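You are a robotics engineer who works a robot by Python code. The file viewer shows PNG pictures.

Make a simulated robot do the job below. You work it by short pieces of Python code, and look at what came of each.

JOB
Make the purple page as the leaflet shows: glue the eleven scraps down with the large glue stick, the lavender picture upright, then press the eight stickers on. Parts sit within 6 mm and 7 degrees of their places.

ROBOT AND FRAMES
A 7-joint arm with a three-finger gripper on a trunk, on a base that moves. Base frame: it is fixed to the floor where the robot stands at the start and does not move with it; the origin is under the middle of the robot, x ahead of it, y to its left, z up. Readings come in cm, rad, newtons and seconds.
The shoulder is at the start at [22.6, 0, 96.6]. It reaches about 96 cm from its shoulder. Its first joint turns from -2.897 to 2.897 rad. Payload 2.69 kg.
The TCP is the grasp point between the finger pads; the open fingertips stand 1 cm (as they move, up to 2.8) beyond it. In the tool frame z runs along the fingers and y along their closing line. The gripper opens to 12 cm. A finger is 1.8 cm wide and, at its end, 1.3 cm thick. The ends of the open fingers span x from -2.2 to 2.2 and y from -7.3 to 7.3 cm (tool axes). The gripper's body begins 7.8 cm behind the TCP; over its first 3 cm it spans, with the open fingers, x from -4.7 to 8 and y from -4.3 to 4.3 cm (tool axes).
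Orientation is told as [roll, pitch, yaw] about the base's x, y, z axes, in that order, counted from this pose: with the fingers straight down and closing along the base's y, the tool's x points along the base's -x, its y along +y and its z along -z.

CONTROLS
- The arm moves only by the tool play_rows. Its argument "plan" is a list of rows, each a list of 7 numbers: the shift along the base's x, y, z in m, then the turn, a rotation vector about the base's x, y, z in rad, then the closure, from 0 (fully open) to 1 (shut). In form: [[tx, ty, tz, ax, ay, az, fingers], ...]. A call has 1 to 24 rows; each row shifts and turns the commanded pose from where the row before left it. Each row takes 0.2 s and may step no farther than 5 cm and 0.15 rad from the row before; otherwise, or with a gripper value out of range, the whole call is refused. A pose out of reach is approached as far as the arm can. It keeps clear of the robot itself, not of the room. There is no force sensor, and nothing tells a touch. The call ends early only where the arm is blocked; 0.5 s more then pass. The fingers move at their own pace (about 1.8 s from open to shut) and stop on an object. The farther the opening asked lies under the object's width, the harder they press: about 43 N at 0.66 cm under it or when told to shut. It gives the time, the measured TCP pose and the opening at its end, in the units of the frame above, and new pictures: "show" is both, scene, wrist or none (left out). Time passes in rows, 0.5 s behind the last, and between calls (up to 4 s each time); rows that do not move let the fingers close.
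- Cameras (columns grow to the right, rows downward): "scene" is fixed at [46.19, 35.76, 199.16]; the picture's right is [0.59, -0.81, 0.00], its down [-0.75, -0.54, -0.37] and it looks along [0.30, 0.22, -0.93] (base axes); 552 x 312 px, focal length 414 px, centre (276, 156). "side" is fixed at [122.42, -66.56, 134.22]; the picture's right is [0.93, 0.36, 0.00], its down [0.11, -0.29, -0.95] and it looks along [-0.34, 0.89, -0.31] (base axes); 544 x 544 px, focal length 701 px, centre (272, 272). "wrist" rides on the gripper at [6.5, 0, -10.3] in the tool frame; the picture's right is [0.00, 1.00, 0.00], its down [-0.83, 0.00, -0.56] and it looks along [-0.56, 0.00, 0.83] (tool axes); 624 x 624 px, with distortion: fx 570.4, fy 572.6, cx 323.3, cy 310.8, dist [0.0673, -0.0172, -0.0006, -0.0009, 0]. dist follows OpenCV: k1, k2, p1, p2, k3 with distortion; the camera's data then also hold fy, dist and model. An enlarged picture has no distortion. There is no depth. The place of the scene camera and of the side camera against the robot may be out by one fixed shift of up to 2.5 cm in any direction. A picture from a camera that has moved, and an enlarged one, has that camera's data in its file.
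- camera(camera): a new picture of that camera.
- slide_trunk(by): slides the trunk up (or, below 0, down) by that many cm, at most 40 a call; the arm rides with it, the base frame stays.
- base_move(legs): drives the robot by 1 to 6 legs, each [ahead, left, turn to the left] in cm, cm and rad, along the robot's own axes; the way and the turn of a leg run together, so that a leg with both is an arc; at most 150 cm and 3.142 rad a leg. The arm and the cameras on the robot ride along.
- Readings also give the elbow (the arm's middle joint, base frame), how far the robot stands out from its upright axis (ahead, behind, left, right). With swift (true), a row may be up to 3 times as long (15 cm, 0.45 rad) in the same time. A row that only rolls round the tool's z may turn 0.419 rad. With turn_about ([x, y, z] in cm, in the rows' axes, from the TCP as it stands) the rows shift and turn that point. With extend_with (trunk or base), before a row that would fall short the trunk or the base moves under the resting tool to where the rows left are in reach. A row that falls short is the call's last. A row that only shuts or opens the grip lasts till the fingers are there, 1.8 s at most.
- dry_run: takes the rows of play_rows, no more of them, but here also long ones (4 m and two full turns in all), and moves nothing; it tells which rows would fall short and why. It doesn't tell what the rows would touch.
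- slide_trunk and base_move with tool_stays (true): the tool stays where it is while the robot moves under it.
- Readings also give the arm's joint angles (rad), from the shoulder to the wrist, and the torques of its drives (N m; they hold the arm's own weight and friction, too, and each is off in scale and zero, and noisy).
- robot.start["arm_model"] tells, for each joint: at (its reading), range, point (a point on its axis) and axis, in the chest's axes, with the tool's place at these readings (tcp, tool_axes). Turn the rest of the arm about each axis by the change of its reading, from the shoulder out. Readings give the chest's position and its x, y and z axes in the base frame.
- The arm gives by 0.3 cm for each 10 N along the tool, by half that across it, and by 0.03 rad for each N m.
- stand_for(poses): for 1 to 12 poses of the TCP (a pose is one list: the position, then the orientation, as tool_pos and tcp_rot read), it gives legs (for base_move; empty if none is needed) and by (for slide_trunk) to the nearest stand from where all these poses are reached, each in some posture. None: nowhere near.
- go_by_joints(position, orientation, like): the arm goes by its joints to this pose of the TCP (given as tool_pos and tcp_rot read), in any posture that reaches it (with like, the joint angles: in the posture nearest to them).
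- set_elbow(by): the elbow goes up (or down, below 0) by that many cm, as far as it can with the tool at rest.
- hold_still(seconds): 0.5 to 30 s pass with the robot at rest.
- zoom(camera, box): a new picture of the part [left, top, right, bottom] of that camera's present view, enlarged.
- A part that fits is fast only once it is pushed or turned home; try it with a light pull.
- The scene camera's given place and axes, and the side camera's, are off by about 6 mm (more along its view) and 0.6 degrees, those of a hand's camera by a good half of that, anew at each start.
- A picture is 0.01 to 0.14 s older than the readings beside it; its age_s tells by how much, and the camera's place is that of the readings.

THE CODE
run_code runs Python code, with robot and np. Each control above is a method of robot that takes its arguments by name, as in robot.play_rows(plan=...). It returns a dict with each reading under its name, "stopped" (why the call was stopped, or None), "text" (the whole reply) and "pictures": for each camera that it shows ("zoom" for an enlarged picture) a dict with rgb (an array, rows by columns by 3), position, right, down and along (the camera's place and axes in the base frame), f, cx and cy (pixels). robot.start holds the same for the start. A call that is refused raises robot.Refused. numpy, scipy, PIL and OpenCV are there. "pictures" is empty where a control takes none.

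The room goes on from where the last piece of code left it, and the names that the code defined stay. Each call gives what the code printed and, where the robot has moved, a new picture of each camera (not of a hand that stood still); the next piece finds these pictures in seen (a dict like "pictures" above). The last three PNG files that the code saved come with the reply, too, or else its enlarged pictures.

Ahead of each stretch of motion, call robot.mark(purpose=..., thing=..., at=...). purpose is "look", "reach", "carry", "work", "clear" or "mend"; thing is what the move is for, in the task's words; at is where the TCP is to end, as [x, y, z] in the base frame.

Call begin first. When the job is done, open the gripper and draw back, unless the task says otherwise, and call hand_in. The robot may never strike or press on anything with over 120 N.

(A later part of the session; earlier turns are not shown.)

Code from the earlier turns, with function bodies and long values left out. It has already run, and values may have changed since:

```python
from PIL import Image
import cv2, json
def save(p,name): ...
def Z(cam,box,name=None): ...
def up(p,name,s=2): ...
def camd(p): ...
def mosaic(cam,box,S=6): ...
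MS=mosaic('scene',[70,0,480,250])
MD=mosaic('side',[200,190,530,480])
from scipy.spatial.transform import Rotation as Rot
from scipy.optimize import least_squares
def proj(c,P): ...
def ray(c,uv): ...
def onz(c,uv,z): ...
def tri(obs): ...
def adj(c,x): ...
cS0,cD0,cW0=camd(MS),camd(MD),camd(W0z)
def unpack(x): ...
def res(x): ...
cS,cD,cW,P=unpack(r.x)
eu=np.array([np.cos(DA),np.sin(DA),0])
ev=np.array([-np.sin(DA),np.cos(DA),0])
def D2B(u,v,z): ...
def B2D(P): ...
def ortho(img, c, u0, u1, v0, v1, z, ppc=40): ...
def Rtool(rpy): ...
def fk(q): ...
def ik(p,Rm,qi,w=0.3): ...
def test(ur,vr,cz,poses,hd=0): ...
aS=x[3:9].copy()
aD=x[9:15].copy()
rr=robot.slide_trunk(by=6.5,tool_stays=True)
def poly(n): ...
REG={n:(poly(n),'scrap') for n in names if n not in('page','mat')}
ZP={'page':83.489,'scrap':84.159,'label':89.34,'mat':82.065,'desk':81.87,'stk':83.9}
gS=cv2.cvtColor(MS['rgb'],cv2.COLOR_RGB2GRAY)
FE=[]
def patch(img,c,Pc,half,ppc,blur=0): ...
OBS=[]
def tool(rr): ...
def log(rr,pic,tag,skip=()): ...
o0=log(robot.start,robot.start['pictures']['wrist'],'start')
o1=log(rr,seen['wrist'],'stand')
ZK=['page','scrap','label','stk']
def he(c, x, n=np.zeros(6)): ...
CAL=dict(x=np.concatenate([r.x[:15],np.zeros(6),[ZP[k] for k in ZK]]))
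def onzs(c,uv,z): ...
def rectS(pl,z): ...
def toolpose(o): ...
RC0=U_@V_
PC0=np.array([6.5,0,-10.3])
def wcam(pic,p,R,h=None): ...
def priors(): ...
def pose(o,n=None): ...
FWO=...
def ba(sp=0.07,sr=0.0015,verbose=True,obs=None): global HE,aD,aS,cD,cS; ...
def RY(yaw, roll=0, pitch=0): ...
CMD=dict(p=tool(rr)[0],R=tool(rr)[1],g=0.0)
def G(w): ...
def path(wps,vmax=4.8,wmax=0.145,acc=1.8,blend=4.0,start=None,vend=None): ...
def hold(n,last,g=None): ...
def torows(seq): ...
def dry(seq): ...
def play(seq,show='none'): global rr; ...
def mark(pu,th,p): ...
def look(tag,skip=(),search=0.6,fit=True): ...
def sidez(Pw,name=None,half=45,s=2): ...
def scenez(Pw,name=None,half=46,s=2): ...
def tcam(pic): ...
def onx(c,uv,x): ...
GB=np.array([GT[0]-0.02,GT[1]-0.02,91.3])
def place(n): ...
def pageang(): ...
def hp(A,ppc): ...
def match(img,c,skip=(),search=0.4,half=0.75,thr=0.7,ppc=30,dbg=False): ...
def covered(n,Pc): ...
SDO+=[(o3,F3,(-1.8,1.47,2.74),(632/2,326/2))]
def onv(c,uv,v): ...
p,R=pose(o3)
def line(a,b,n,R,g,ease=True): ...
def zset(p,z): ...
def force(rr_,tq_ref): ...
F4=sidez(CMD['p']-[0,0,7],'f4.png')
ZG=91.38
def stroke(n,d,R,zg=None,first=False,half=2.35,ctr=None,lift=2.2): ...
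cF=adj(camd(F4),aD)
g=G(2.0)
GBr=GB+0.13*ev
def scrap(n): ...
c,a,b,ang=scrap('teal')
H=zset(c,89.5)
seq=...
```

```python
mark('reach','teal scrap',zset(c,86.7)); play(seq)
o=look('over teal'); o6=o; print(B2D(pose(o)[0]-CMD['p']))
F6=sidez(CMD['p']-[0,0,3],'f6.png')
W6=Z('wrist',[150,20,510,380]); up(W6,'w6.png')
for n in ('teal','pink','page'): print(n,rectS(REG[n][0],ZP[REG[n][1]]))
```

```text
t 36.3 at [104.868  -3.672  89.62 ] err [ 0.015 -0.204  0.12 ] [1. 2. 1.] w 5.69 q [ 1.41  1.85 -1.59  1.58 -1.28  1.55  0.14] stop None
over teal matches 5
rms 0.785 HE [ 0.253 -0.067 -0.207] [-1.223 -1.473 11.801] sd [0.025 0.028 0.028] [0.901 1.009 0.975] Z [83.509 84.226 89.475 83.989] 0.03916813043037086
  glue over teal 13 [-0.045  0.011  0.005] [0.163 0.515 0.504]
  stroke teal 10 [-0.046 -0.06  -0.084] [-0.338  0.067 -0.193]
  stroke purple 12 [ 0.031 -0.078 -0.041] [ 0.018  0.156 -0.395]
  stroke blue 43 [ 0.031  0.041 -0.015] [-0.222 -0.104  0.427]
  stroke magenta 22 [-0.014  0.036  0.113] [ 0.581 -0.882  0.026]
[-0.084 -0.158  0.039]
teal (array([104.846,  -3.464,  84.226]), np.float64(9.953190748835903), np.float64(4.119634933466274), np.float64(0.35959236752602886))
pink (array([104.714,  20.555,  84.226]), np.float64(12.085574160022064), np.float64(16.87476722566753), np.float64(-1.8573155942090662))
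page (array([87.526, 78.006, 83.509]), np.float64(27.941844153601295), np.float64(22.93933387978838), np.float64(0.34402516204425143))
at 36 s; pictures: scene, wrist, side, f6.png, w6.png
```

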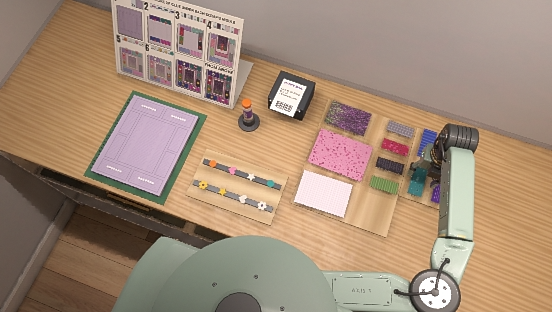

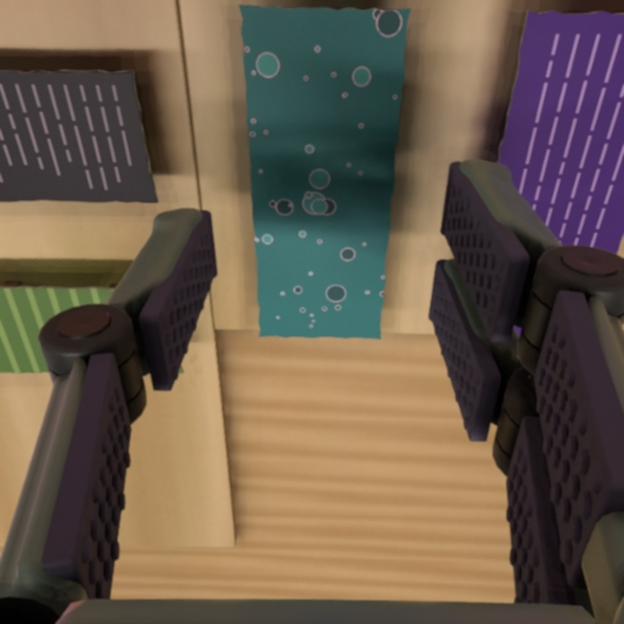

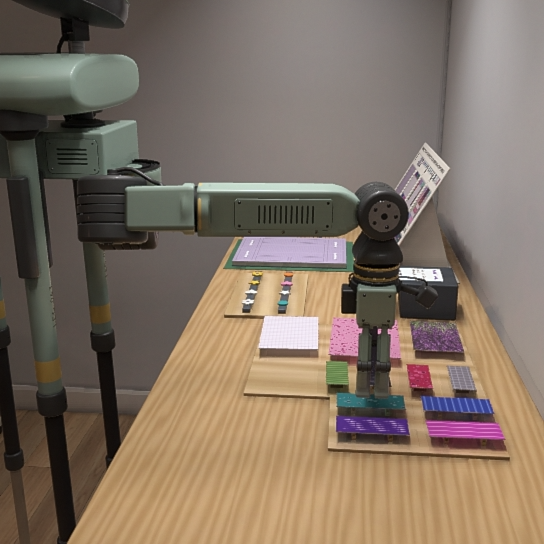

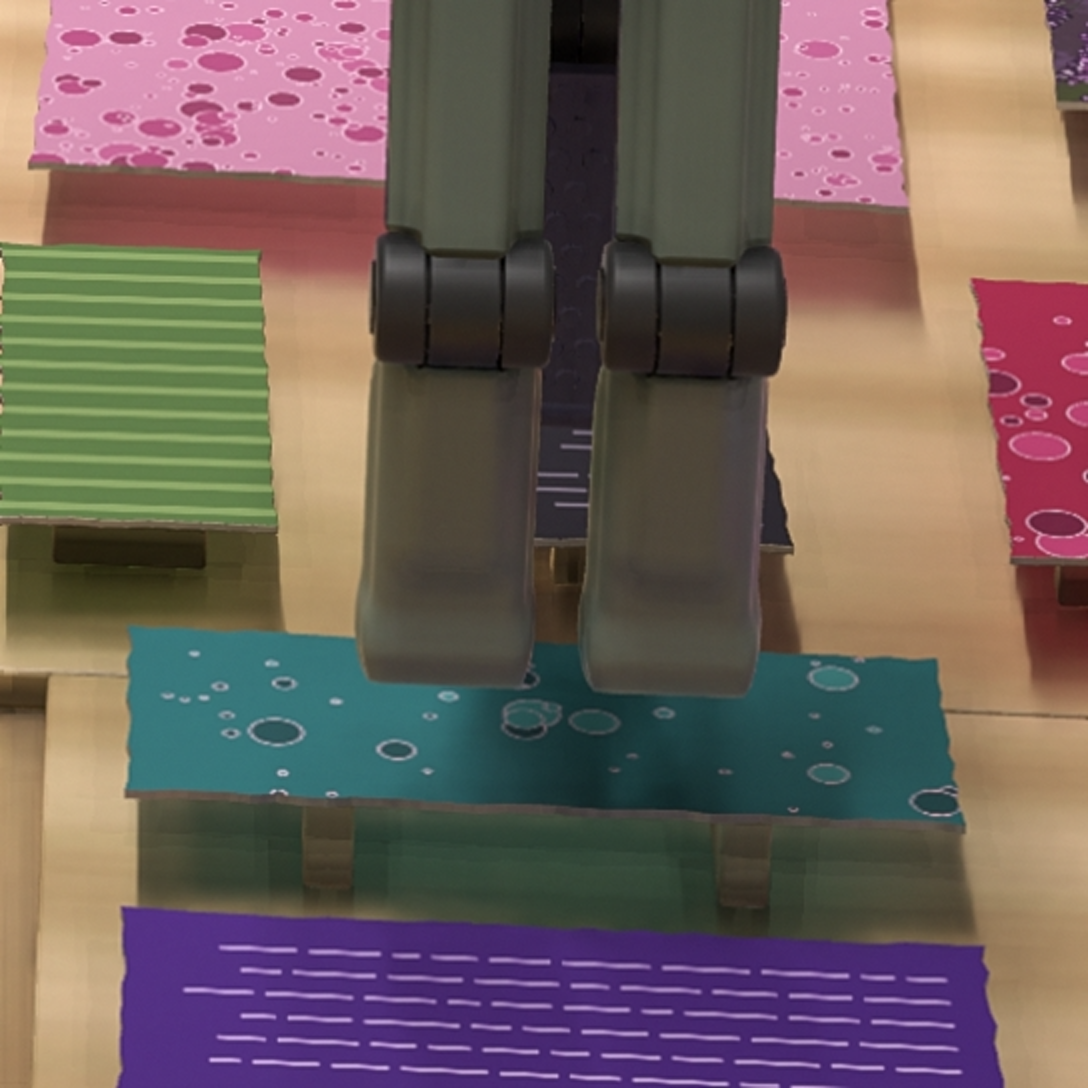

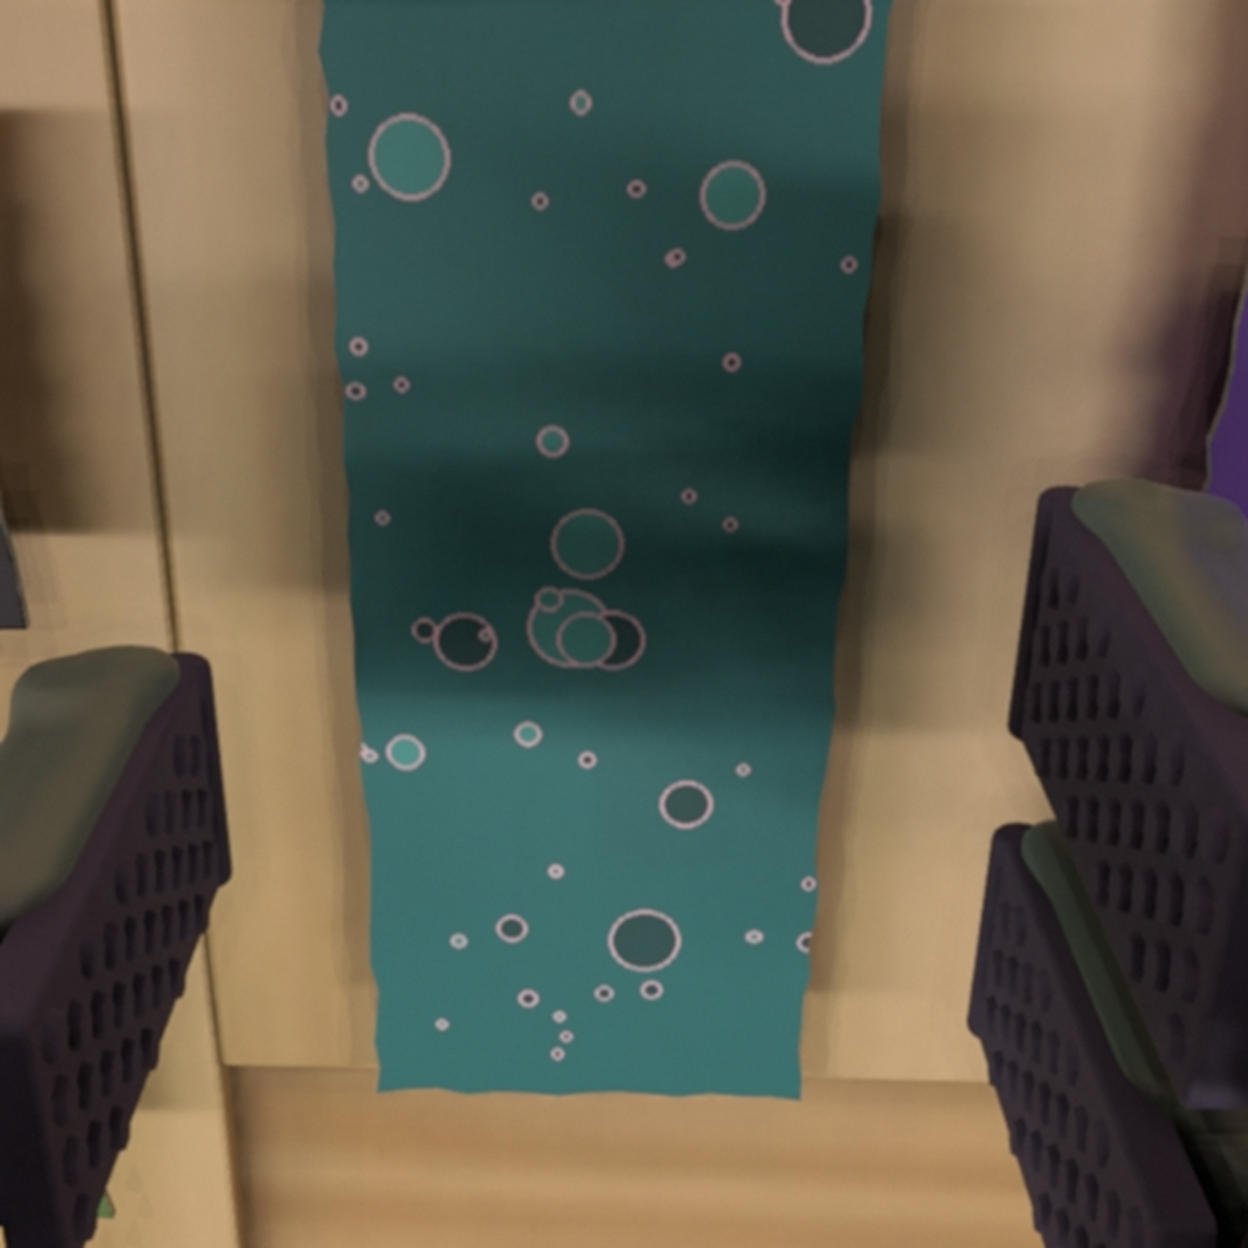

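```python
def match(img,c,skip=(),search=0.4,half=0.7,thr=0.7,ppc=30,dbg=False):
    out=[]
    for i,(n,zp,uv) in enumerate(FE):
        if n in skip or n in GONE: continue
        Pc=onz(cS,uv,ZP[zp])[0]
        if covered(n,Pc): continue
        q=(Pc-c['pos'])@c['R'].T
        if q[2]<5 or np.hypot(q[0],q[1])/q[2]>0.85: continue
        hh=1.5 if zp=='stk' else half
        res_=q[2]/c['f']
        B=patch(img,c,Pc,hh+search,ppc,0.055)
        if B is None: continue
        A=patch(MS['rgb'],cS,Pc,hh,ppc,max(0.045,res_*1.2))
        if A is None: continue
        A=hp(A,ppc); B=hp(B,ppc)
        if zp=='page': A=A.mean(2); B=B.mean(2)
        s=cv2.matchTemplate(B,A,cv2.TM_CCOEFF_NORMED); j,k=np.unravel_index(s.argmax(),s.shape)
        if dbg: print(n,B2D(Pc).round(1),s[j,k].round(2),j,k,s.shape)
        if s[j,k]<thr or j in(0,s.shape[0]-1) or k in(0,s.shape[1]-1): continue
        w=s[j-1:j+2,k-1:k+2].astype(float); gx=np.array([w[2,1]-w[0,1],w[1,2]-w[1,0]])/2
        Hs=np.array([[w[2,1]+w[0,1]-2*w[1,1],(w[2,2]+w[0,0]-w[0,2]-w[2,0])/4],[0,w[1,2]+w[1,0]-2*w[1,1]]]); Hs[1,0]=Hs[0,1]
        e=np.linalg.eigvalsh(-Hs)
        if e[0]<0.004: continue
        d=-np.linalg.solve(Hs,gx); cc=(s.shape[0]-1)/2
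        Pm=Pc-eu*(j+d[0]-cc)/ppc-ev*(k+d[1]-cc)/ppc
        out.append((i,proj(c,Pm)[0],s[j,k]))
    if len(out)>=5:
        D=np.array([(onz(c,m[1],ZP[FE[m[0]][1]])-onz(cS,FE[m[0]][2],ZP[FE[m[0]][1]]))[0] for m in out]); md=np.median(D,0)
        out=[m for m,d in zip(out,D) if np.linalg.norm(d-md)<0.22]
    return out
GONE=set()
for n in('teal','purple','black','red','grey','pink','lav','white'):
    m=np.zeros(gS.shape,np.uint8); cv2.fillPoly(m,[REG[n][0].astype(np.int32)],255); m=cv2.erode(m,np.ones((25,25),np.uint8))
    k=cv2.goodFeaturesToTrack(cv2.GaussianBlur(gS,(0,0),1.0),40,0.01,13,mask=m,blockSize=7)
    for p in k[:,0]:
        if min(np.linalg.norm(p-f[2]) for f in FE)>12: FE.append((n,'scrap',p+0.5))
FEuv=np.array([f[2] for f in FE]); FEz=np.array([ZK.index(f[1]) for f in FE]); print(len(FE))
mD=match(MD['rgb'],cD,search=0.25,thr=0.75); print(len(mD))
for o in (o0,o1,o6): o['m']=match(o['pic']['rgb'],wcam(o['pic'],*pose(o))); print(len(o['m']))
ba()
p,R=pose(o6); print(B2D(p-CMD['p']),Rot.from_matrix(R@CMD['R'].T).as_rotvec()*1000)
c=tcam(W6)
for x,uv in [(0.9,(208,657)),(-0.9,(231,876)),(2.2,(1041,492)),(0.4,(1009,730)),(-0.4,(996,829)),(-2.2,(968,1024))]: print(x,onx(c,np.array(uv)/2,x))
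cF=adj(camd(F6),aD)
for dv in (3.5,3.7,3.9): print(dv,p[2]-onv(cF,(668/2,694/2),p@ev-dv)[2],p[2]-onv(cF,(445/2,684/2),p@ev-dv)[2])
print('inner',p[2]-onv(cF,(565/2,426/2),p@ev+2.9)[2])
for n in ('teal','pink','page'): print(n,rectS(REG[n][0],ZP[REG[n][1]]))
```

```text
455
362
134
53
24
Traceback (most recent call last):
  File "code28", line 41, in <module>
    ba()
    ~~^^
  File "code18", line 45, in ba
    sd=np.sqrt(np.diag(np.linalg.inv(s.jac.T@s.jac)))
                       ~~~~~~~~~~~~~^^^^^^^^^^^^^^^
numpy.linalg.LinAlgError: Singular matrix
at 36 s; pictures: none, as the robot has not moved
```

```python
def ba(sp=0.06,sr=0.0012,verbose=True,obs=None,last=3):
    global cS,cD,HE,aS,aD
    priors()
    obs=[o for o in (obs or OBS) if len(o.get('m',[]))>=5]
    iD=np.array([m[0] for m in mD]); uD=np.array([m[1] for m in mD])
    ii=[np.array([m[0] for m in o['m']]) for o in obs]; uu=[np.array([m[1] for m in o['m']]) for o in obs]
    cs=[camd(o['pic']) for o in obs]; idx={id(o):k for k,o in enumerate(obs)}
    fw=[(camd(a),np.array(t),np.array(u)) for a,t,u in FWO]; sd_=[(idx[id(o)],camd(a),np.array(t),np.array(u)) for o,a,t,u in SDO if id(o) in idx]
    def un(x):
        a=x[3:9].copy(); b=x[9:15].copy(); a[:3]+=x[:3]; b[:3]+=x[:3]; return a,b
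    def rob(e): return e/np.sqrt(np.sqrt(1+(e/1.5)**2))
    own=[]
    def f(x):
        own.clear()
        a,b=un(x); s=adj(cS0,a); d=adj(cD0,b); Pw=onzs(s,FEuv,x[21:25][FEz]); h=x[15:21]; Rc=Rot.from_rotvec(h[3:]).as_matrix()@RC0; pc=PC0+h[:3]
        R_=[rob((proj(d,Pw[iD])-uD).ravel()/0.7)]; own.append(-1); ps=[]
        for k,o in enumerate(obs):
            n=x[25+6*k:31+6*k]; p,R=pose(o,n); ps.append((p,R)); c=dict(cs[k],pos=p+R@pc,R=Rc@R.T); dist=np.linalg.norm(Pw[ii[k]]-c['pos'],axis=1)
            sg=np.hypot(0.3,0.015*570/dist)[:,None]
            R_+=[np.concatenate([rob(((proj(c,Pw[ii[k]])-uu[k])/sg).ravel()),n[:3]/sp,n[3:]/sr])]; own.append(k)
        for c,t,u in fw: R_.append((proj(dict(c,pos=pc,R=Rc),t)[0]-u)/8); own.append(-1)
        for k,c,t,u in sd_: R_.append((proj(adj(c,b),ps[k][0]+ps[k][1]@t)[0]-u)/1.5); own.append(k)
        R_+=[np.concatenate([x[:3]/1.2,x[3:6]/0.5,x[6:9]/0.008,x[9:12]/0.5,x[12:15]/0.008,h[:3]/0.25,h[3:]/0.008,[(x[24]-x[22]+0.237)/0.1]])]; own.append(-1)
        f.own=np.concatenate([np.full(len(r_),k) for r_,k in zip(R_,own)])
        return np.concatenate(R_)
    def jac(x):
        f0=f(x); J=np.zeros((len(f0),len(x))); ow=f.own.copy(); e=1e-6
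        for j in range(25):
            y=x.copy(); y[j]+=e; J[:,j]=(f(y)-f0)/e
        rows=np.nonzero(ow>=0)[0]
        for j in range(6):
            y=x.copy(); y[25+j::6]+=e; d=(f(y)-f0)/e; J[rows,25+6*ow[rows]+j]=d[rows]
        return f0,J
    x=np.concatenate([CAL['x'][:25]]+[o.get('n',np.zeros(6)) for o in obs])
    for it in range(8):
        f0,J=jac(x); dx=-np.linalg.solve(J.T@J,J.T@f0); x=x+dx
        if np.abs(dx).max()<2e-3: break
    CAL['x']=x[:25].copy(); aS,aD=un(x); cS=adj(cS0,aS); cD=adj(cD0,aD); HE=x[15:21]
    for k,z in zip(ZK,x[21:25]): ZP[k]=z
    sd=np.sqrt(np.diag(np.linalg.inv(J.T@J)))
    for k,o in enumerate(obs): o['n']=x[25+6*k:31+6*k]; o['c']=wcam(o['pic'],*pose(o))
    if verbose:
        print('rms',np.sqrt(np.mean(f0**2)).round(3),'HE',HE[:3],HE[3:]*1000,'Z',x[21:25],sd[21].round(3))
        for o in obs[-last:]: print(' ',o['tag'],len(o['m']),o['n'][:3],o['n'][3:]*1000)
ba(last=10)
p,R=pose(o6); print(B2D(p-CMD['p']),Rot.from_matrix(R@CMD['R'].T).as_rotvec()*1000)
c=tcam(W6)
for x,uv in [(0.9,(208,657)),(-0.9,(231,876)),(2.2,(1041,492)),(0.4,(1009,730)),(-0.4,(996,829)),(-2.2,(968,1024))]: print(x,onx(c,np.array(uv)/2,x))
cF=adj(camd(F6),aD)
for dv in (3.5,3.7,3.9): print(dv,p[2]-onv(cF,(668/2,694/2),p@ev-dv)[2],p[2]-onv(cF,(445/2,684/2),p@ev-dv)[2])
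print('inner',p[2]-onv(cF,(565/2,426/2),p@ev+2.9)[2])
for n in ('teal','pink','page'): print(n,rectS(REG[n][0],ZP[REG[n][1]]))
```

```text
rms 0.392 HE [ 0.269 -0.075 -0.217] [-1.148 -1.397 12.122] Z [83.507 84.232 89.482 83.995] 0.033
  start 134 [0.006 0.051 0.02 ] [ 0.279  0.041 -0.687]
  stand 53 [ 0.026 -0.025 -0.006] [-0.777 -0.139  0.754]
  glue over teal 13 [-0.047  0.014  0.003] [0.129 0.356 0.417]
  stroke teal 10 [-0.047 -0.057 -0.086] [-0.236  0.079 -0.184]
  stroke purple 12 [ 0.026 -0.071 -0.045] [ 0.039  0.123 -0.393]
  stroke blue 43 [ 0.028  0.039 -0.019] [-0.093  0.159  0.417]
  stroke magenta 22 [-0.013  0.035  0.106] [ 0.478 -0.702 -0.012]
  over teal 24 [0.024 0.016 0.025] [ 0.027 -0.104 -0.3  ]
[-0.057 -0.149  0.064] [1.911 2.708 2.483]
0.9 [ 0.9   -2.884  2.653]
-0.9 [-0.9   -2.885  2.648]
2.2 [2.2   2.879 2.603]
0.4 [0.4   2.896 2.662]
-0.4 [-0.4    2.893  2.627]
-2.2 [-2.2    2.894  2.672]
3.5 2.9237960023424847 2.9168820647874583
3.7 2.817141769177894 2.8102432183060415
3.9 2.7104875360133036 2.7036043718246106
inner 2.682130045509666
teal (array([104.843,  -3.475,  84.232]), np.float64(9.95070921878524), np.float64(4.118560876977004), np.float64(0.37957199207908726))
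pink (array([104.707,  20.54 ,  84.232]), np.float64(12.083505367222294), np.float64(16.8734071052489), np.float64(-1.844723761588109))
page (array([87.511, 77.998, 83.507]), np.float64(27.946299373271763), np.float64(22.948791007283916), np.float64(0.35767414402989567))
at 36 s; pictures: none, as the robot has not moved
```

```python
def tipz(w): return 2.8-(5.0-np.sqrt(25-(w/2-2.16)**2))
def grip_pose(n,o,under=0.2,dyaw=-180,w=None):
    c,a,b,ang=scrap(n); p,R=pose(o); off=p-o['cmd'][0]; dR=R@o['cmd'][1].T
    w=min(a,b) if w is None else w
    return zset(c,ZP['scrap']-0.12-under+tipz(w))-off, dR.T@RY(dyaw+ang), w
Pg,Rg,w=grip_pose('teal',o6); print(B2D(Pg),w)
go=CMD['g']; gc=G(w-0.3)
seq=path([(Pg,Rg,go)],acc=0.9)+hold(1,(Pg,Rg,go))+hold(4,(Pg,Rg,gc))
play(seq); print(rr['gripper_width'])
o=look('grip teal',fit=False); o7=o
F7=sidez(CMD['p']-[0,0,2],'f7.png',half=35)
W7=Z('wrist',[150,80,510,440]); up(W7,'w7.png')
```

```text
[104.9    -3.326  86.647] 4.118560876977004
t 38.7 at [104.957  -3.385  86.54 ] err [ 0.056 -0.06  -0.107] [-3.  0. -2.] w 4.19 q [ 1.41  1.82 -1.63  1.6  -1.33  1.5   0.17] stop None
4.19
grip teal matches 15
at 39 s; pictures: scene, wrist, side, f7.png, w7.png
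```

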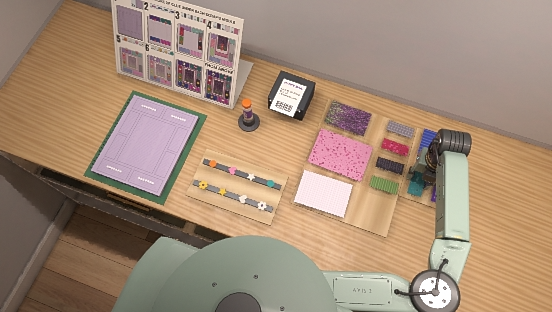

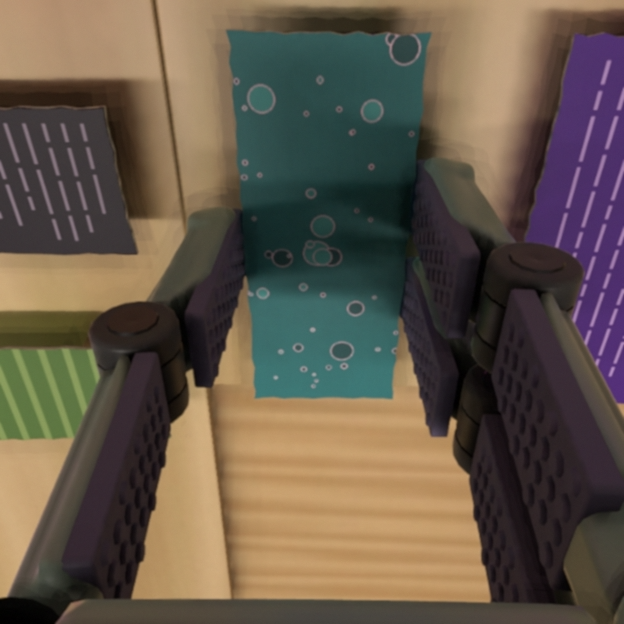

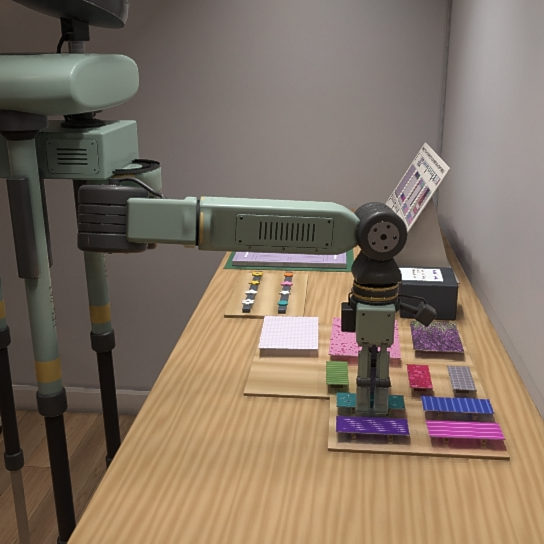

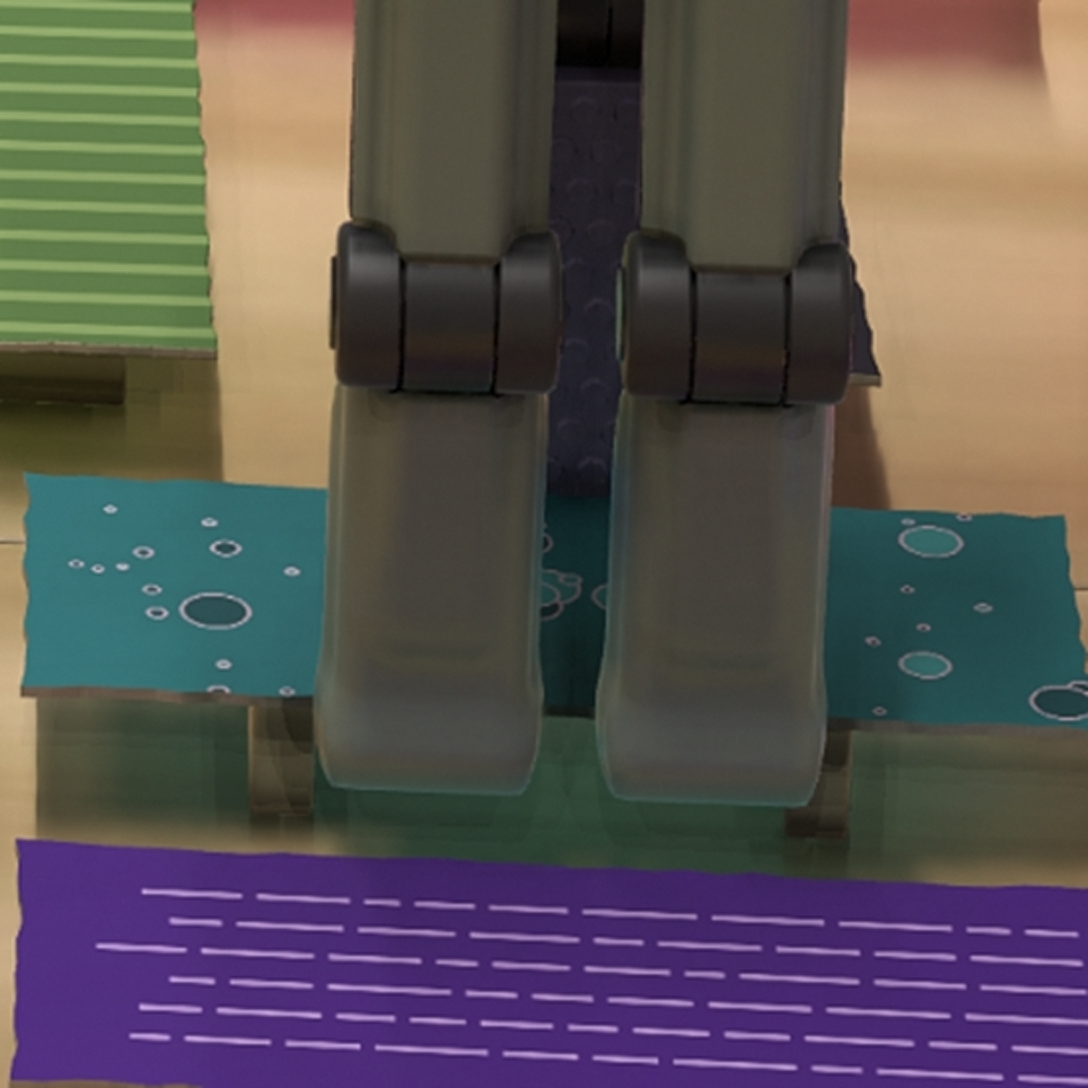

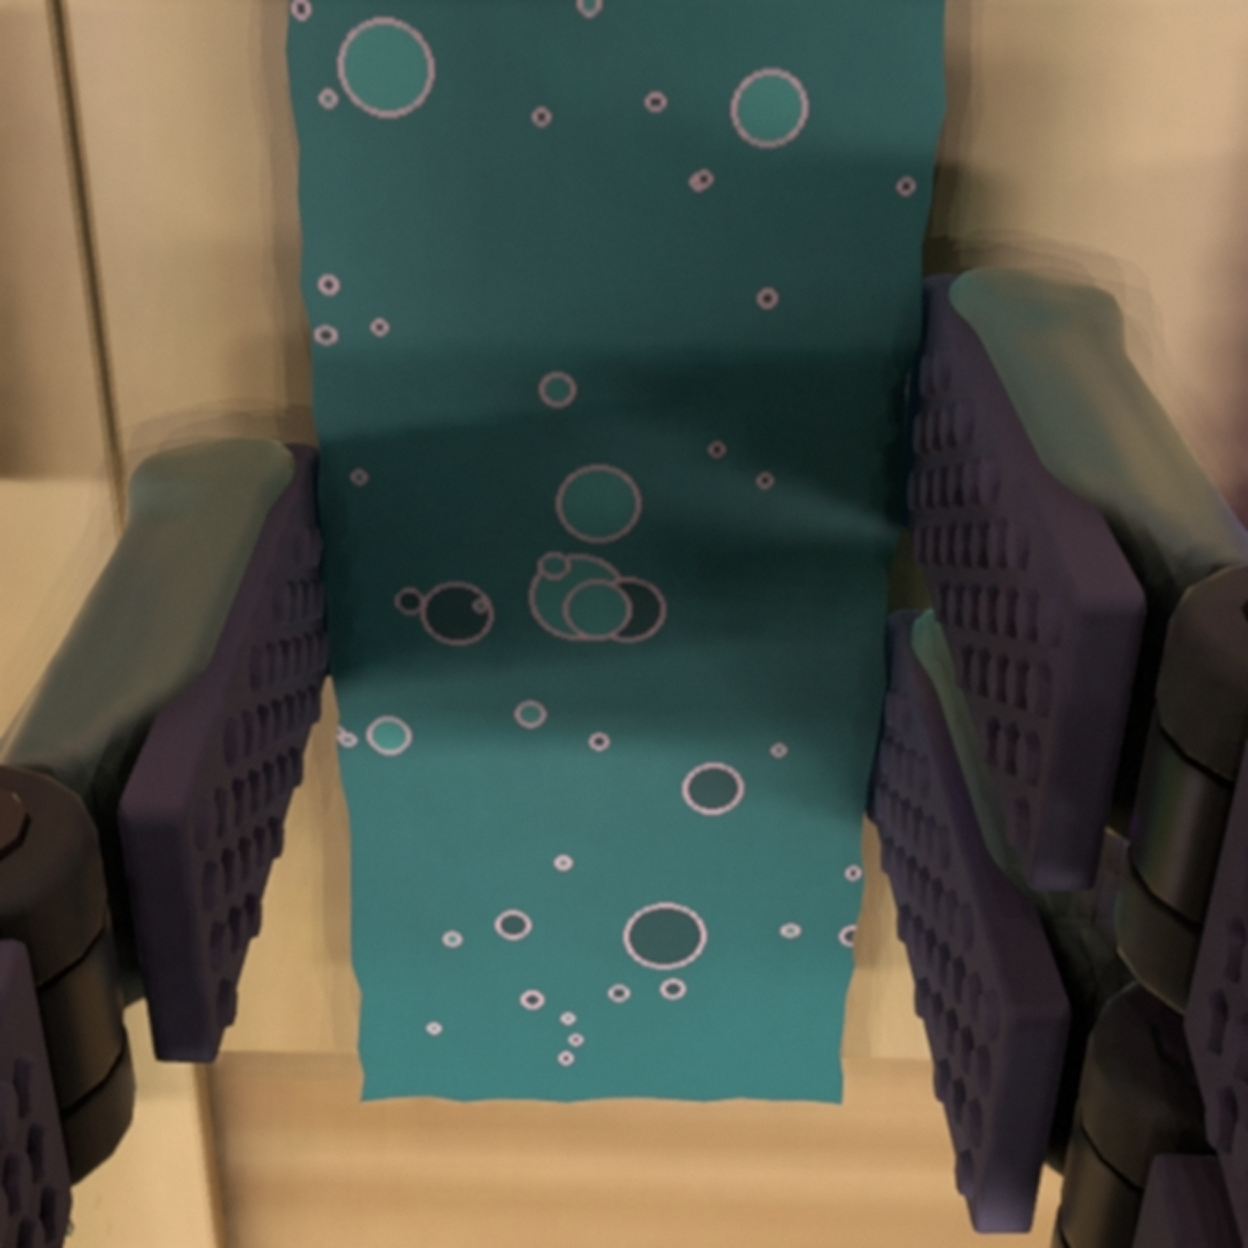

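```python
HELD={}
def held(n,o):
    c,a,b,ang=scrap(n); p,R=pose(o); HELD[n]=dict(c=(c-p)@R,R=R.T@RY(ang),a=a,b=b); print('in tool',HELD[n]['c'],'yaw off',np.degrees(Rot.from_matrix(R@RY(ang).T).as_rotvec()[2]))
ba(); held('teal',o7); GONE.add('teal')
def carry(dst,Rd,g,zc=91.0,via=(95.0,51.0),vmax=4.9,acc=2.2,lift=True,zl=None):
    p0=CMD['p']; R0_=CMD['R']; d0=B2D(p0); d1=B2D(dst)
    rv=Rot.from_matrix(Rd@R0_.T).as_rotvec(); Rt=lambda t: Rot.from_rotvec(rv*t).as_matrix()@R0_
    pts=[zset(p0,zl or zc-0.8)] if lift else []
    t=(via[1]-d0[1])/(d1[1]-d0[1])
    if 0<t<1 and d0[0]+t*(d1[0]-d0[0])>via[0]: pts.append(D2B(via[0],via[1],zc))
    pts.append(zset(dst,max(dst[2]+1.5,zc-1.5)))
    L=np.cumsum([np.linalg.norm((b-a)[:2]) for a,b in zip([p0]+pts[:-1],pts)]); L=L/L[-1]
    return path([(q,Rt(t),g) for q,t in zip(pts,L)]+[(dst,Rd,g)],vmax=vmax,acc=acc,blend=6)
PA=pageang(); H=zset(place('teal'),88.0)
seq=carry(H,RY(-90+PA),CMD['g']); dry(seq)
mark('carry','teal scrap',zset(H,86.35)); play(seq)
o=look('teal over page'); o8=o; print(B2D(pose(o)[0]-CMD['p']))
F8=sidez(CMD['p']-[0,0,3],'f8.png',half=35)
```

```text
rms 0.401 HE [ 0.266 -0.067 -0.216] [-1.294 -1.497 12.26 ] Z [83.498 84.223 89.471 83.986] 0.032
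  stroke magenta 22 [-0.011  0.036  0.103] [ 0.475 -0.719  0.048]
  over teal 24 [0.011 0.061 0.021] [ 0.124 -0.068 -0.289]
  grip teal 15 [ 0.012 -0.076  0.037] [-0.064 -0.161 -0.269]
in tool [-0.061 -0.002  2.436] yaw off 179.75466414748345
19 rows: every row is in reach
t 43.0 at [98.635 72.419 87.98 ] err [-0.061 -0.047 -0.02 ] [-1.  2. -1.] w 3.85 q [-0.16  1.82 -1.64  1.4  -1.32  1.55 -0.03] stop None
teal over page matches 6
rms 0.398 HE [ 0.267 -0.07  -0.217] [-1.311 -1.588 12.251] Z [83.494 84.218 89.467 83.981] 0.032
  over teal 24 [0.01  0.064 0.02 ] [ 0.128 -0.068 -0.29 ]
  grip teal 15 [ 0.011 -0.073  0.036] [-0.061 -0.163 -0.272]
  teal over page 6 [0.008 0.007 0.008] [-0.027  0.002  0.039]
[-0.125 -0.04   0.021]
at 43 s; pictures: scene, wrist, side, f8.png
```

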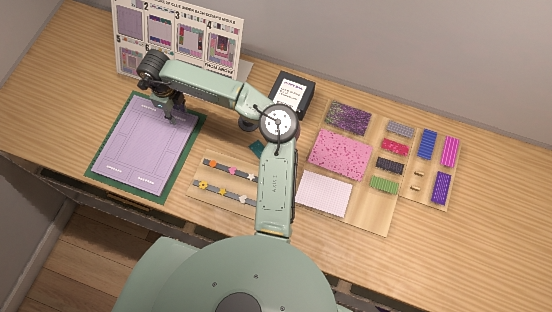

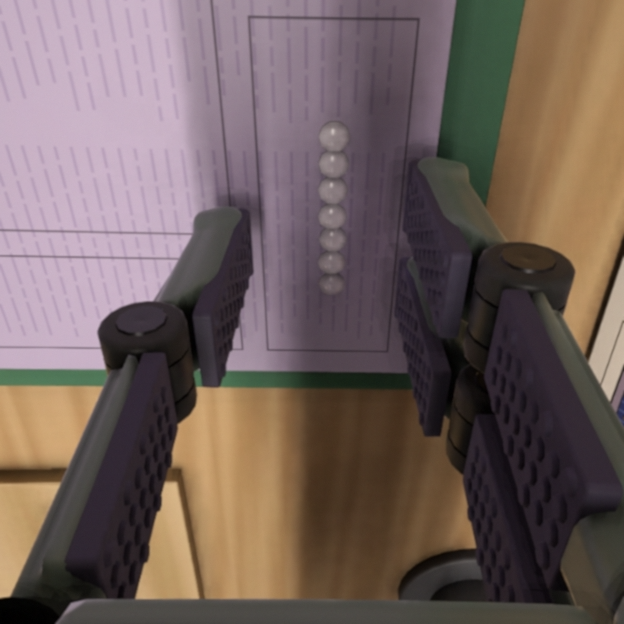

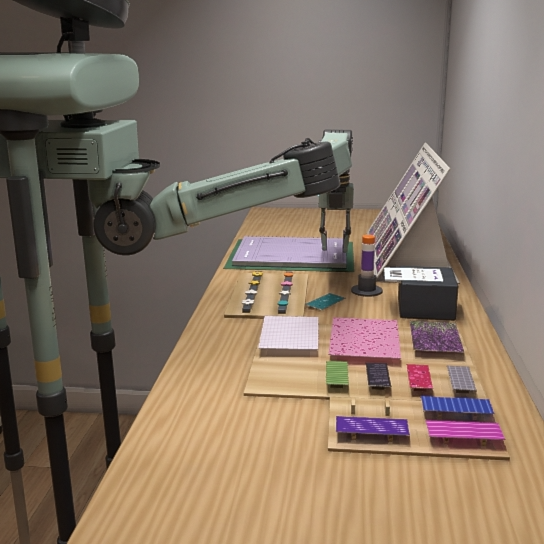

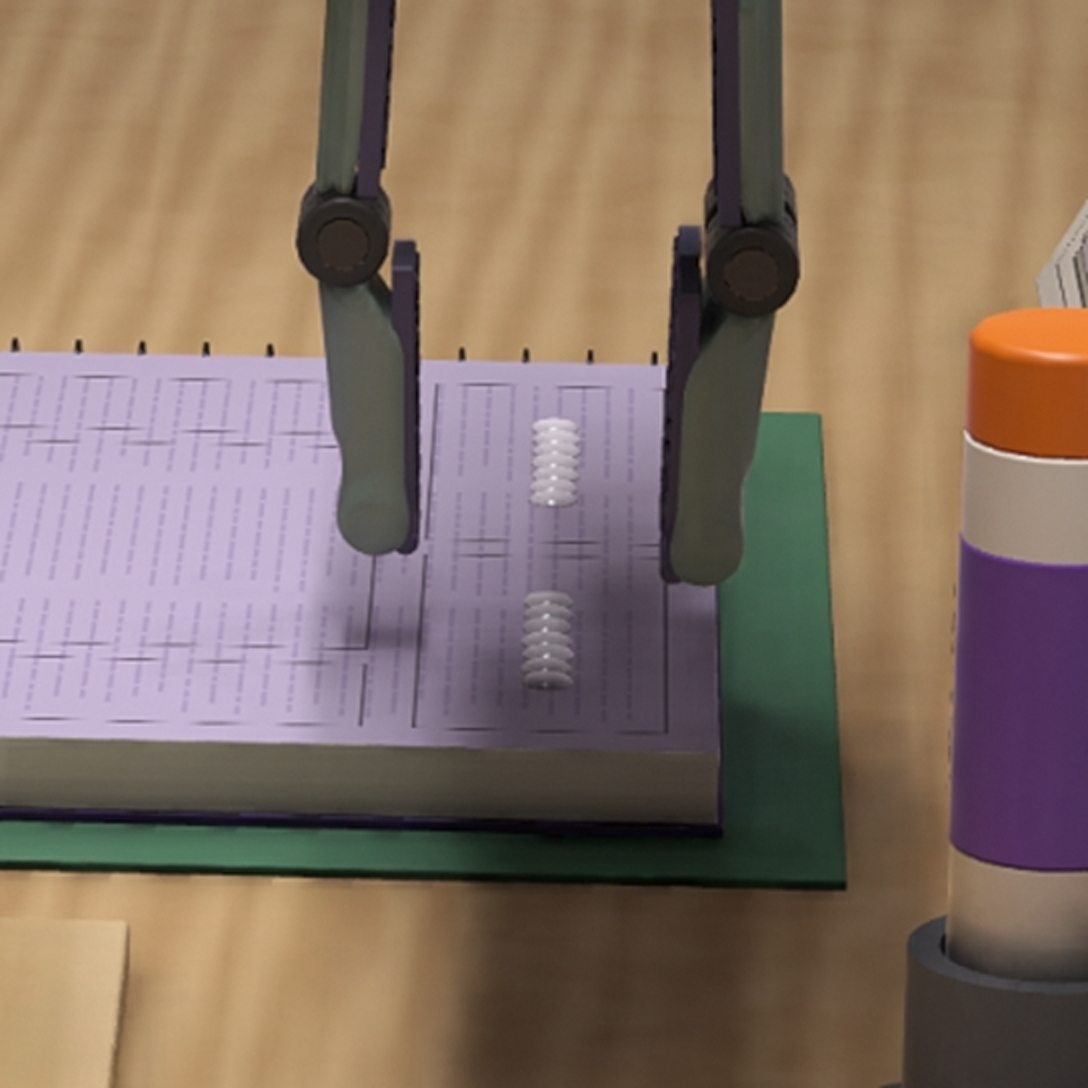

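```python
T1=sidez(D2B(97,43,82),'t1.png',half=35); T2=scenez(D2B(97,43,82),'t2.png')
print(T1['f'],T1['cx'],T1['cy'])
```

```text
5450.1 -139.9 38.9
at 43 s; pictures: t1.png, t2.png
```

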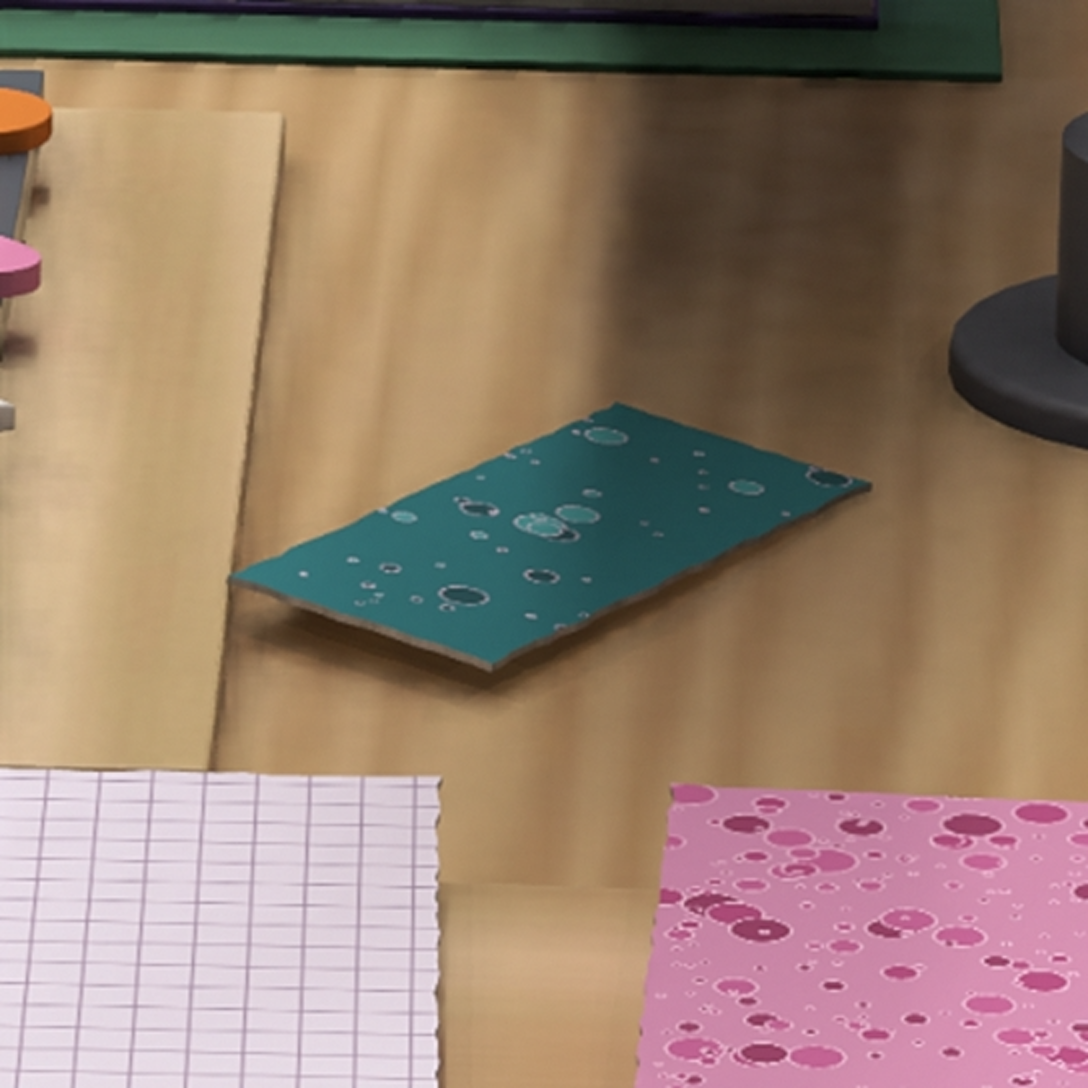

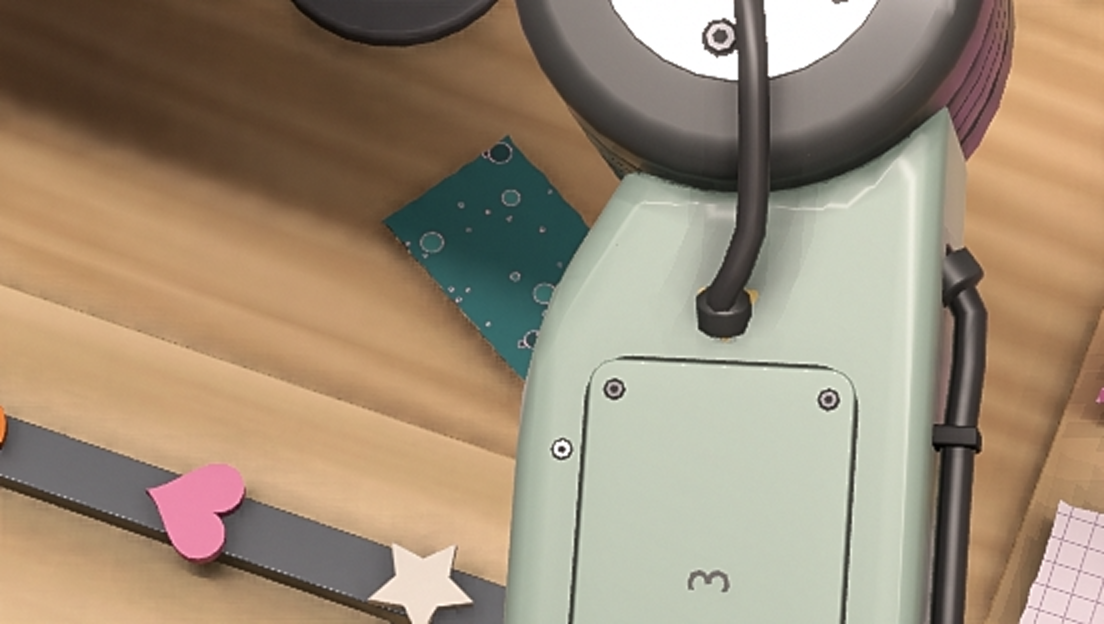

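```python
c1=adj(camd(T1),aD); c2=adj(camd(T2),aS)
print(B2D(tri([(c1,(617/2,403/2)),(c2,(384/2,221/2))])),B2D(tri([(c1,(872/2,486/2)),(c2,(509/2,134/2))])))
def fitrect(obs,a,b,x0):
    cor=np.array([[a/2,b/2,0],[a/2,-b/2,0],[-a/2,-b/2,0],[-a/2,b/2,0]])
    def W(x): return x[:3]+cor@Rot.from_euler('xyz',x[3:]).as_matrix().T
    s=least_squares(lambda x:np.concatenate([proj(c,W(x)[i])[0]-np.array(u) for c,i,u in obs]),x0); return s.x,W(s.x),s.fun
x,Wc,e=fitrect([(c1,0,(617/2,403/2)),(c1,1,(872/2,485/2)),(c1,2,(491/2,663/2)),(c1,3,(230/2,576/2)),(c2,0,(384/2,221/2)),(c2,1,(509/2,134/2))],9.95,4.12,np.r_[D2B(98,42,82.3),0,0,1.2])
print(B2D(x[:3]),np.degrees(x[3:]),B2D(Wc),e); TEAL=x
print('board',B2D(onz(cS,[(820,892),(1311,1060)],82.6)))
def approach(n,dyaw,wo,hov=89.0,zc=91.0):
    c,a,b,ang=scrap(n); H=zset(c,hov)
    return carry(H,RY(dyaw+ang),G(wo),zc=zc,lift=True),H
seq,H=approach('purple',-180,5.8); dry(seq)
mark('reach','purple scrap',zset(H,86.3)); play(seq)
o=look('over purple'); oh=o; print(B2D(pose(o)[0]-CMD['p']))
```

```text
[97.881 48.308 82.355] [101.477  46.254  81.982]
[97.162 42.986 82.415] [ 4.602  2.743 74.99 ] [[ 97.901  48.319  82.342]
 [101.438  46.233  82.012]
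 [ 96.423  37.653  82.488]
 [ 92.885  39.739  82.818]] [ 0.754  0.318 -0.878 -0.486 -0.207  0.115  0.572 -0.078 -0.041 -0.274  0.042  0.797]
board [[92.566 59.966 82.6  ]
 [92.847 33.07  82.6  ]]
21 rows: every row is in reach
t 47.5 at [104.823 -10.544  89.08 ] err [-0.022 -0.112  0.08 ] [ 6. -0.  1.] w 5.83 q [ 1.41  1.77 -1.57  1.39 -1.37  1.61 -0.02] stop None
over purple matches 28
rms 0.393 HE [ 0.269 -0.073 -0.218] [-1.237 -1.584 12.176] Z [83.495 84.219 89.468 83.982] 0.031
  grip teal 15 [ 0.013 -0.084  0.034] [-0.069 -0.172 -0.261]
  teal over page 6 [0.01  0.007 0.006] [-0.023 -0.005  0.044]
  over purple 28 [-0.007  0.033  0.01 ] [ 0.011  0.136 -0.077]
[-0.03  -0.037  0.05 ]
at 48 s; pictures: scene, wrist, side
```

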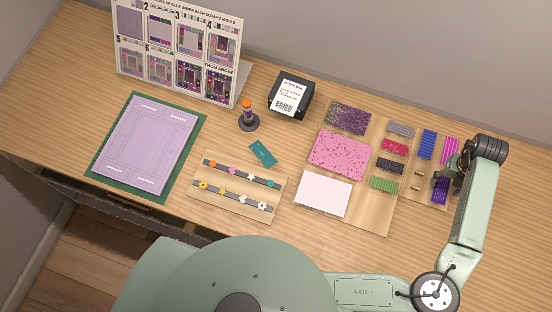

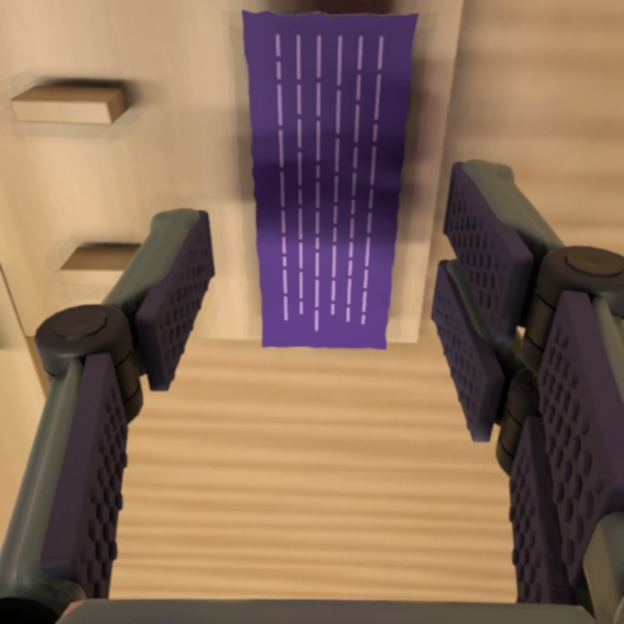

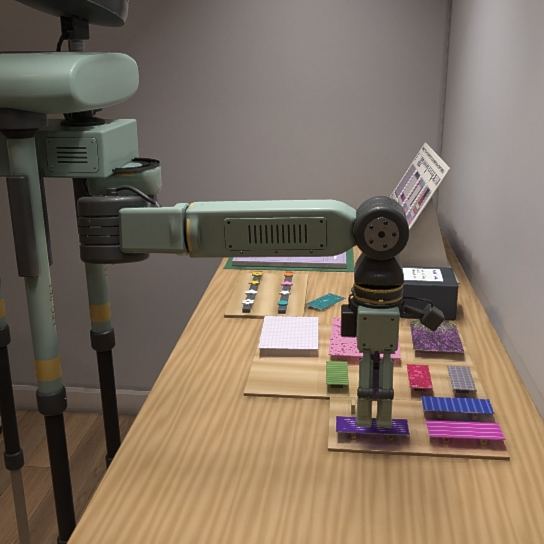

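```python
def wz(box=(150,10,510,420)): return Z('wrist',list(box))
def slip(n,refpic,pic,name=None):
    """rigid motion of the held scrap in the tool frame between two wrist pictures"""
    h=HELD[n]; c0=tcam(refpic); c1=tcam(pic)
    cor=h['c']+np.array([[sa*(h['a']/2-.02),sb*(h['b']/2-.02),0] for sa,sb in((1,1),(1,-1),(-1,-1),(-1,1))])@h['R'].T
    g0=cv2.cvtColor(refpic['rgb'],cv2.COLOR_RGB2GRAY).astype(np.float32); g1=cv2.cvtColor(pic['rgb'],cv2.COLOR_RGB2GRAY).astype(np.float32)
    nz=lambda g:np.clip(128+160*(np.log(g+10)-cv2.GaussianBlur(np.log(g+10),(0,0),8)),0,255).astype(np.uint8)
    g0,g1=nz(g0),nz(g1)
    m=np.zeros(g0.shape,np.uint8); cv2.fillPoly(m,[proj(c0,cor).astype(np.int32)],255); m=cv2.erode(m,np.ones((25,25),np.uint8))
    k=cv2.goodFeaturesToTrack(g0,120,0.05,8,mask=m,blockSize=5)
    k1,st,er=cv2.calcOpticalFlowPyrLK(g0,g1,k,None,winSize=(21,21),maxLevel=2); ok=st[:,0]>0
    u0=k[ok,0]+.5; u1=k1[ok,0]+.5; Pt=onz(c0,u0,h['c'][2])-h['c']
    s=least_squares(lambda x:(proj(c1,h['c']+x[:3]+Pt@Rot.from_rotvec(x[3:]).as_matrix().T)-u1).ravel(),np.zeros(6),loss='soft_l1',f_scale=0.5)
    print('slip cm',s.x[:3],'deg',np.degrees(s.x[3:]).round(2),'n',ok.sum(),'res',np.median(np.abs(s.fun)).round(2)); return s.x
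Pg,Rg,w=grip_pose('purple',oh,under=0.6); go=CMD['g']; gc=G(3.82)
seq=path([(Pg,Rg,go)],acc=0.9)+hold(4,(Pg,Rg,gc))
play(seq); o=look('grip purple',fit=True); og=o; held('purple',o); REF=wz(); GONE.add('purple')
mark('carry','purple scrap',zset(place('purple'),86.35))
play(path([(Pg+[0,0,1.0],Rg,gc)],acc=0.6)); A1=wz(); slip('purple',REF,A1)
rr=robot.hold_still(seconds=2.0); print(rr['time_s'],rr['gripper_width']); A2=wz(); slip('purple',REF,A2)
Image.fromarray(np.hstack([REF['rgb'],A1['rgb'],A2['rgb']])).save('cr.png')
```

```text
t 49.9 at [104.776 -10.375  86.24 ] err [-0.1    0.032 -0.008] [0. 1. 2.] w 4.14 q [ 1.41  1.74 -1.6   1.42 -1.4   1.57 -0.01] stop None
grip purple matches 29
rms 0.399 HE [ 0.27  -0.068 -0.219] [-1.224 -1.341 11.817] Z [83.499 84.222 89.472 83.985] 0.031
  teal over page 6 [0.006 0.002 0.01 ] [-0.023  0.01   0.103]
  over purple 28 [-0.03   0.041  0.011] [0.04  0.157 0.15 ]
  grip purple 29 [ 0.079 -0.029 -0.009] [-0.261  0.    -2.501]
in tool [-0.005 -0.01   2.034] yaw off 179.97538833379235
t 50.8 at [104.899 -10.492  87.46 ] err [ 0.024 -0.084  0.212] [0. 1. 3.] w 4.14 q [ 1.41  1.76 -1.59  1.41 -1.39  1.58 -0.01] stop None
slip cm [-0.  0. -0.] deg [ 0.01 -0.    0.  ] n 119 res 0.01
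52.8 4.14
slip cm [-0.  0.  0.] deg [ 0. -0.  0.] n 119 res 0.01
at 53 s; pictures: scene, wrist, side, cr.png
```

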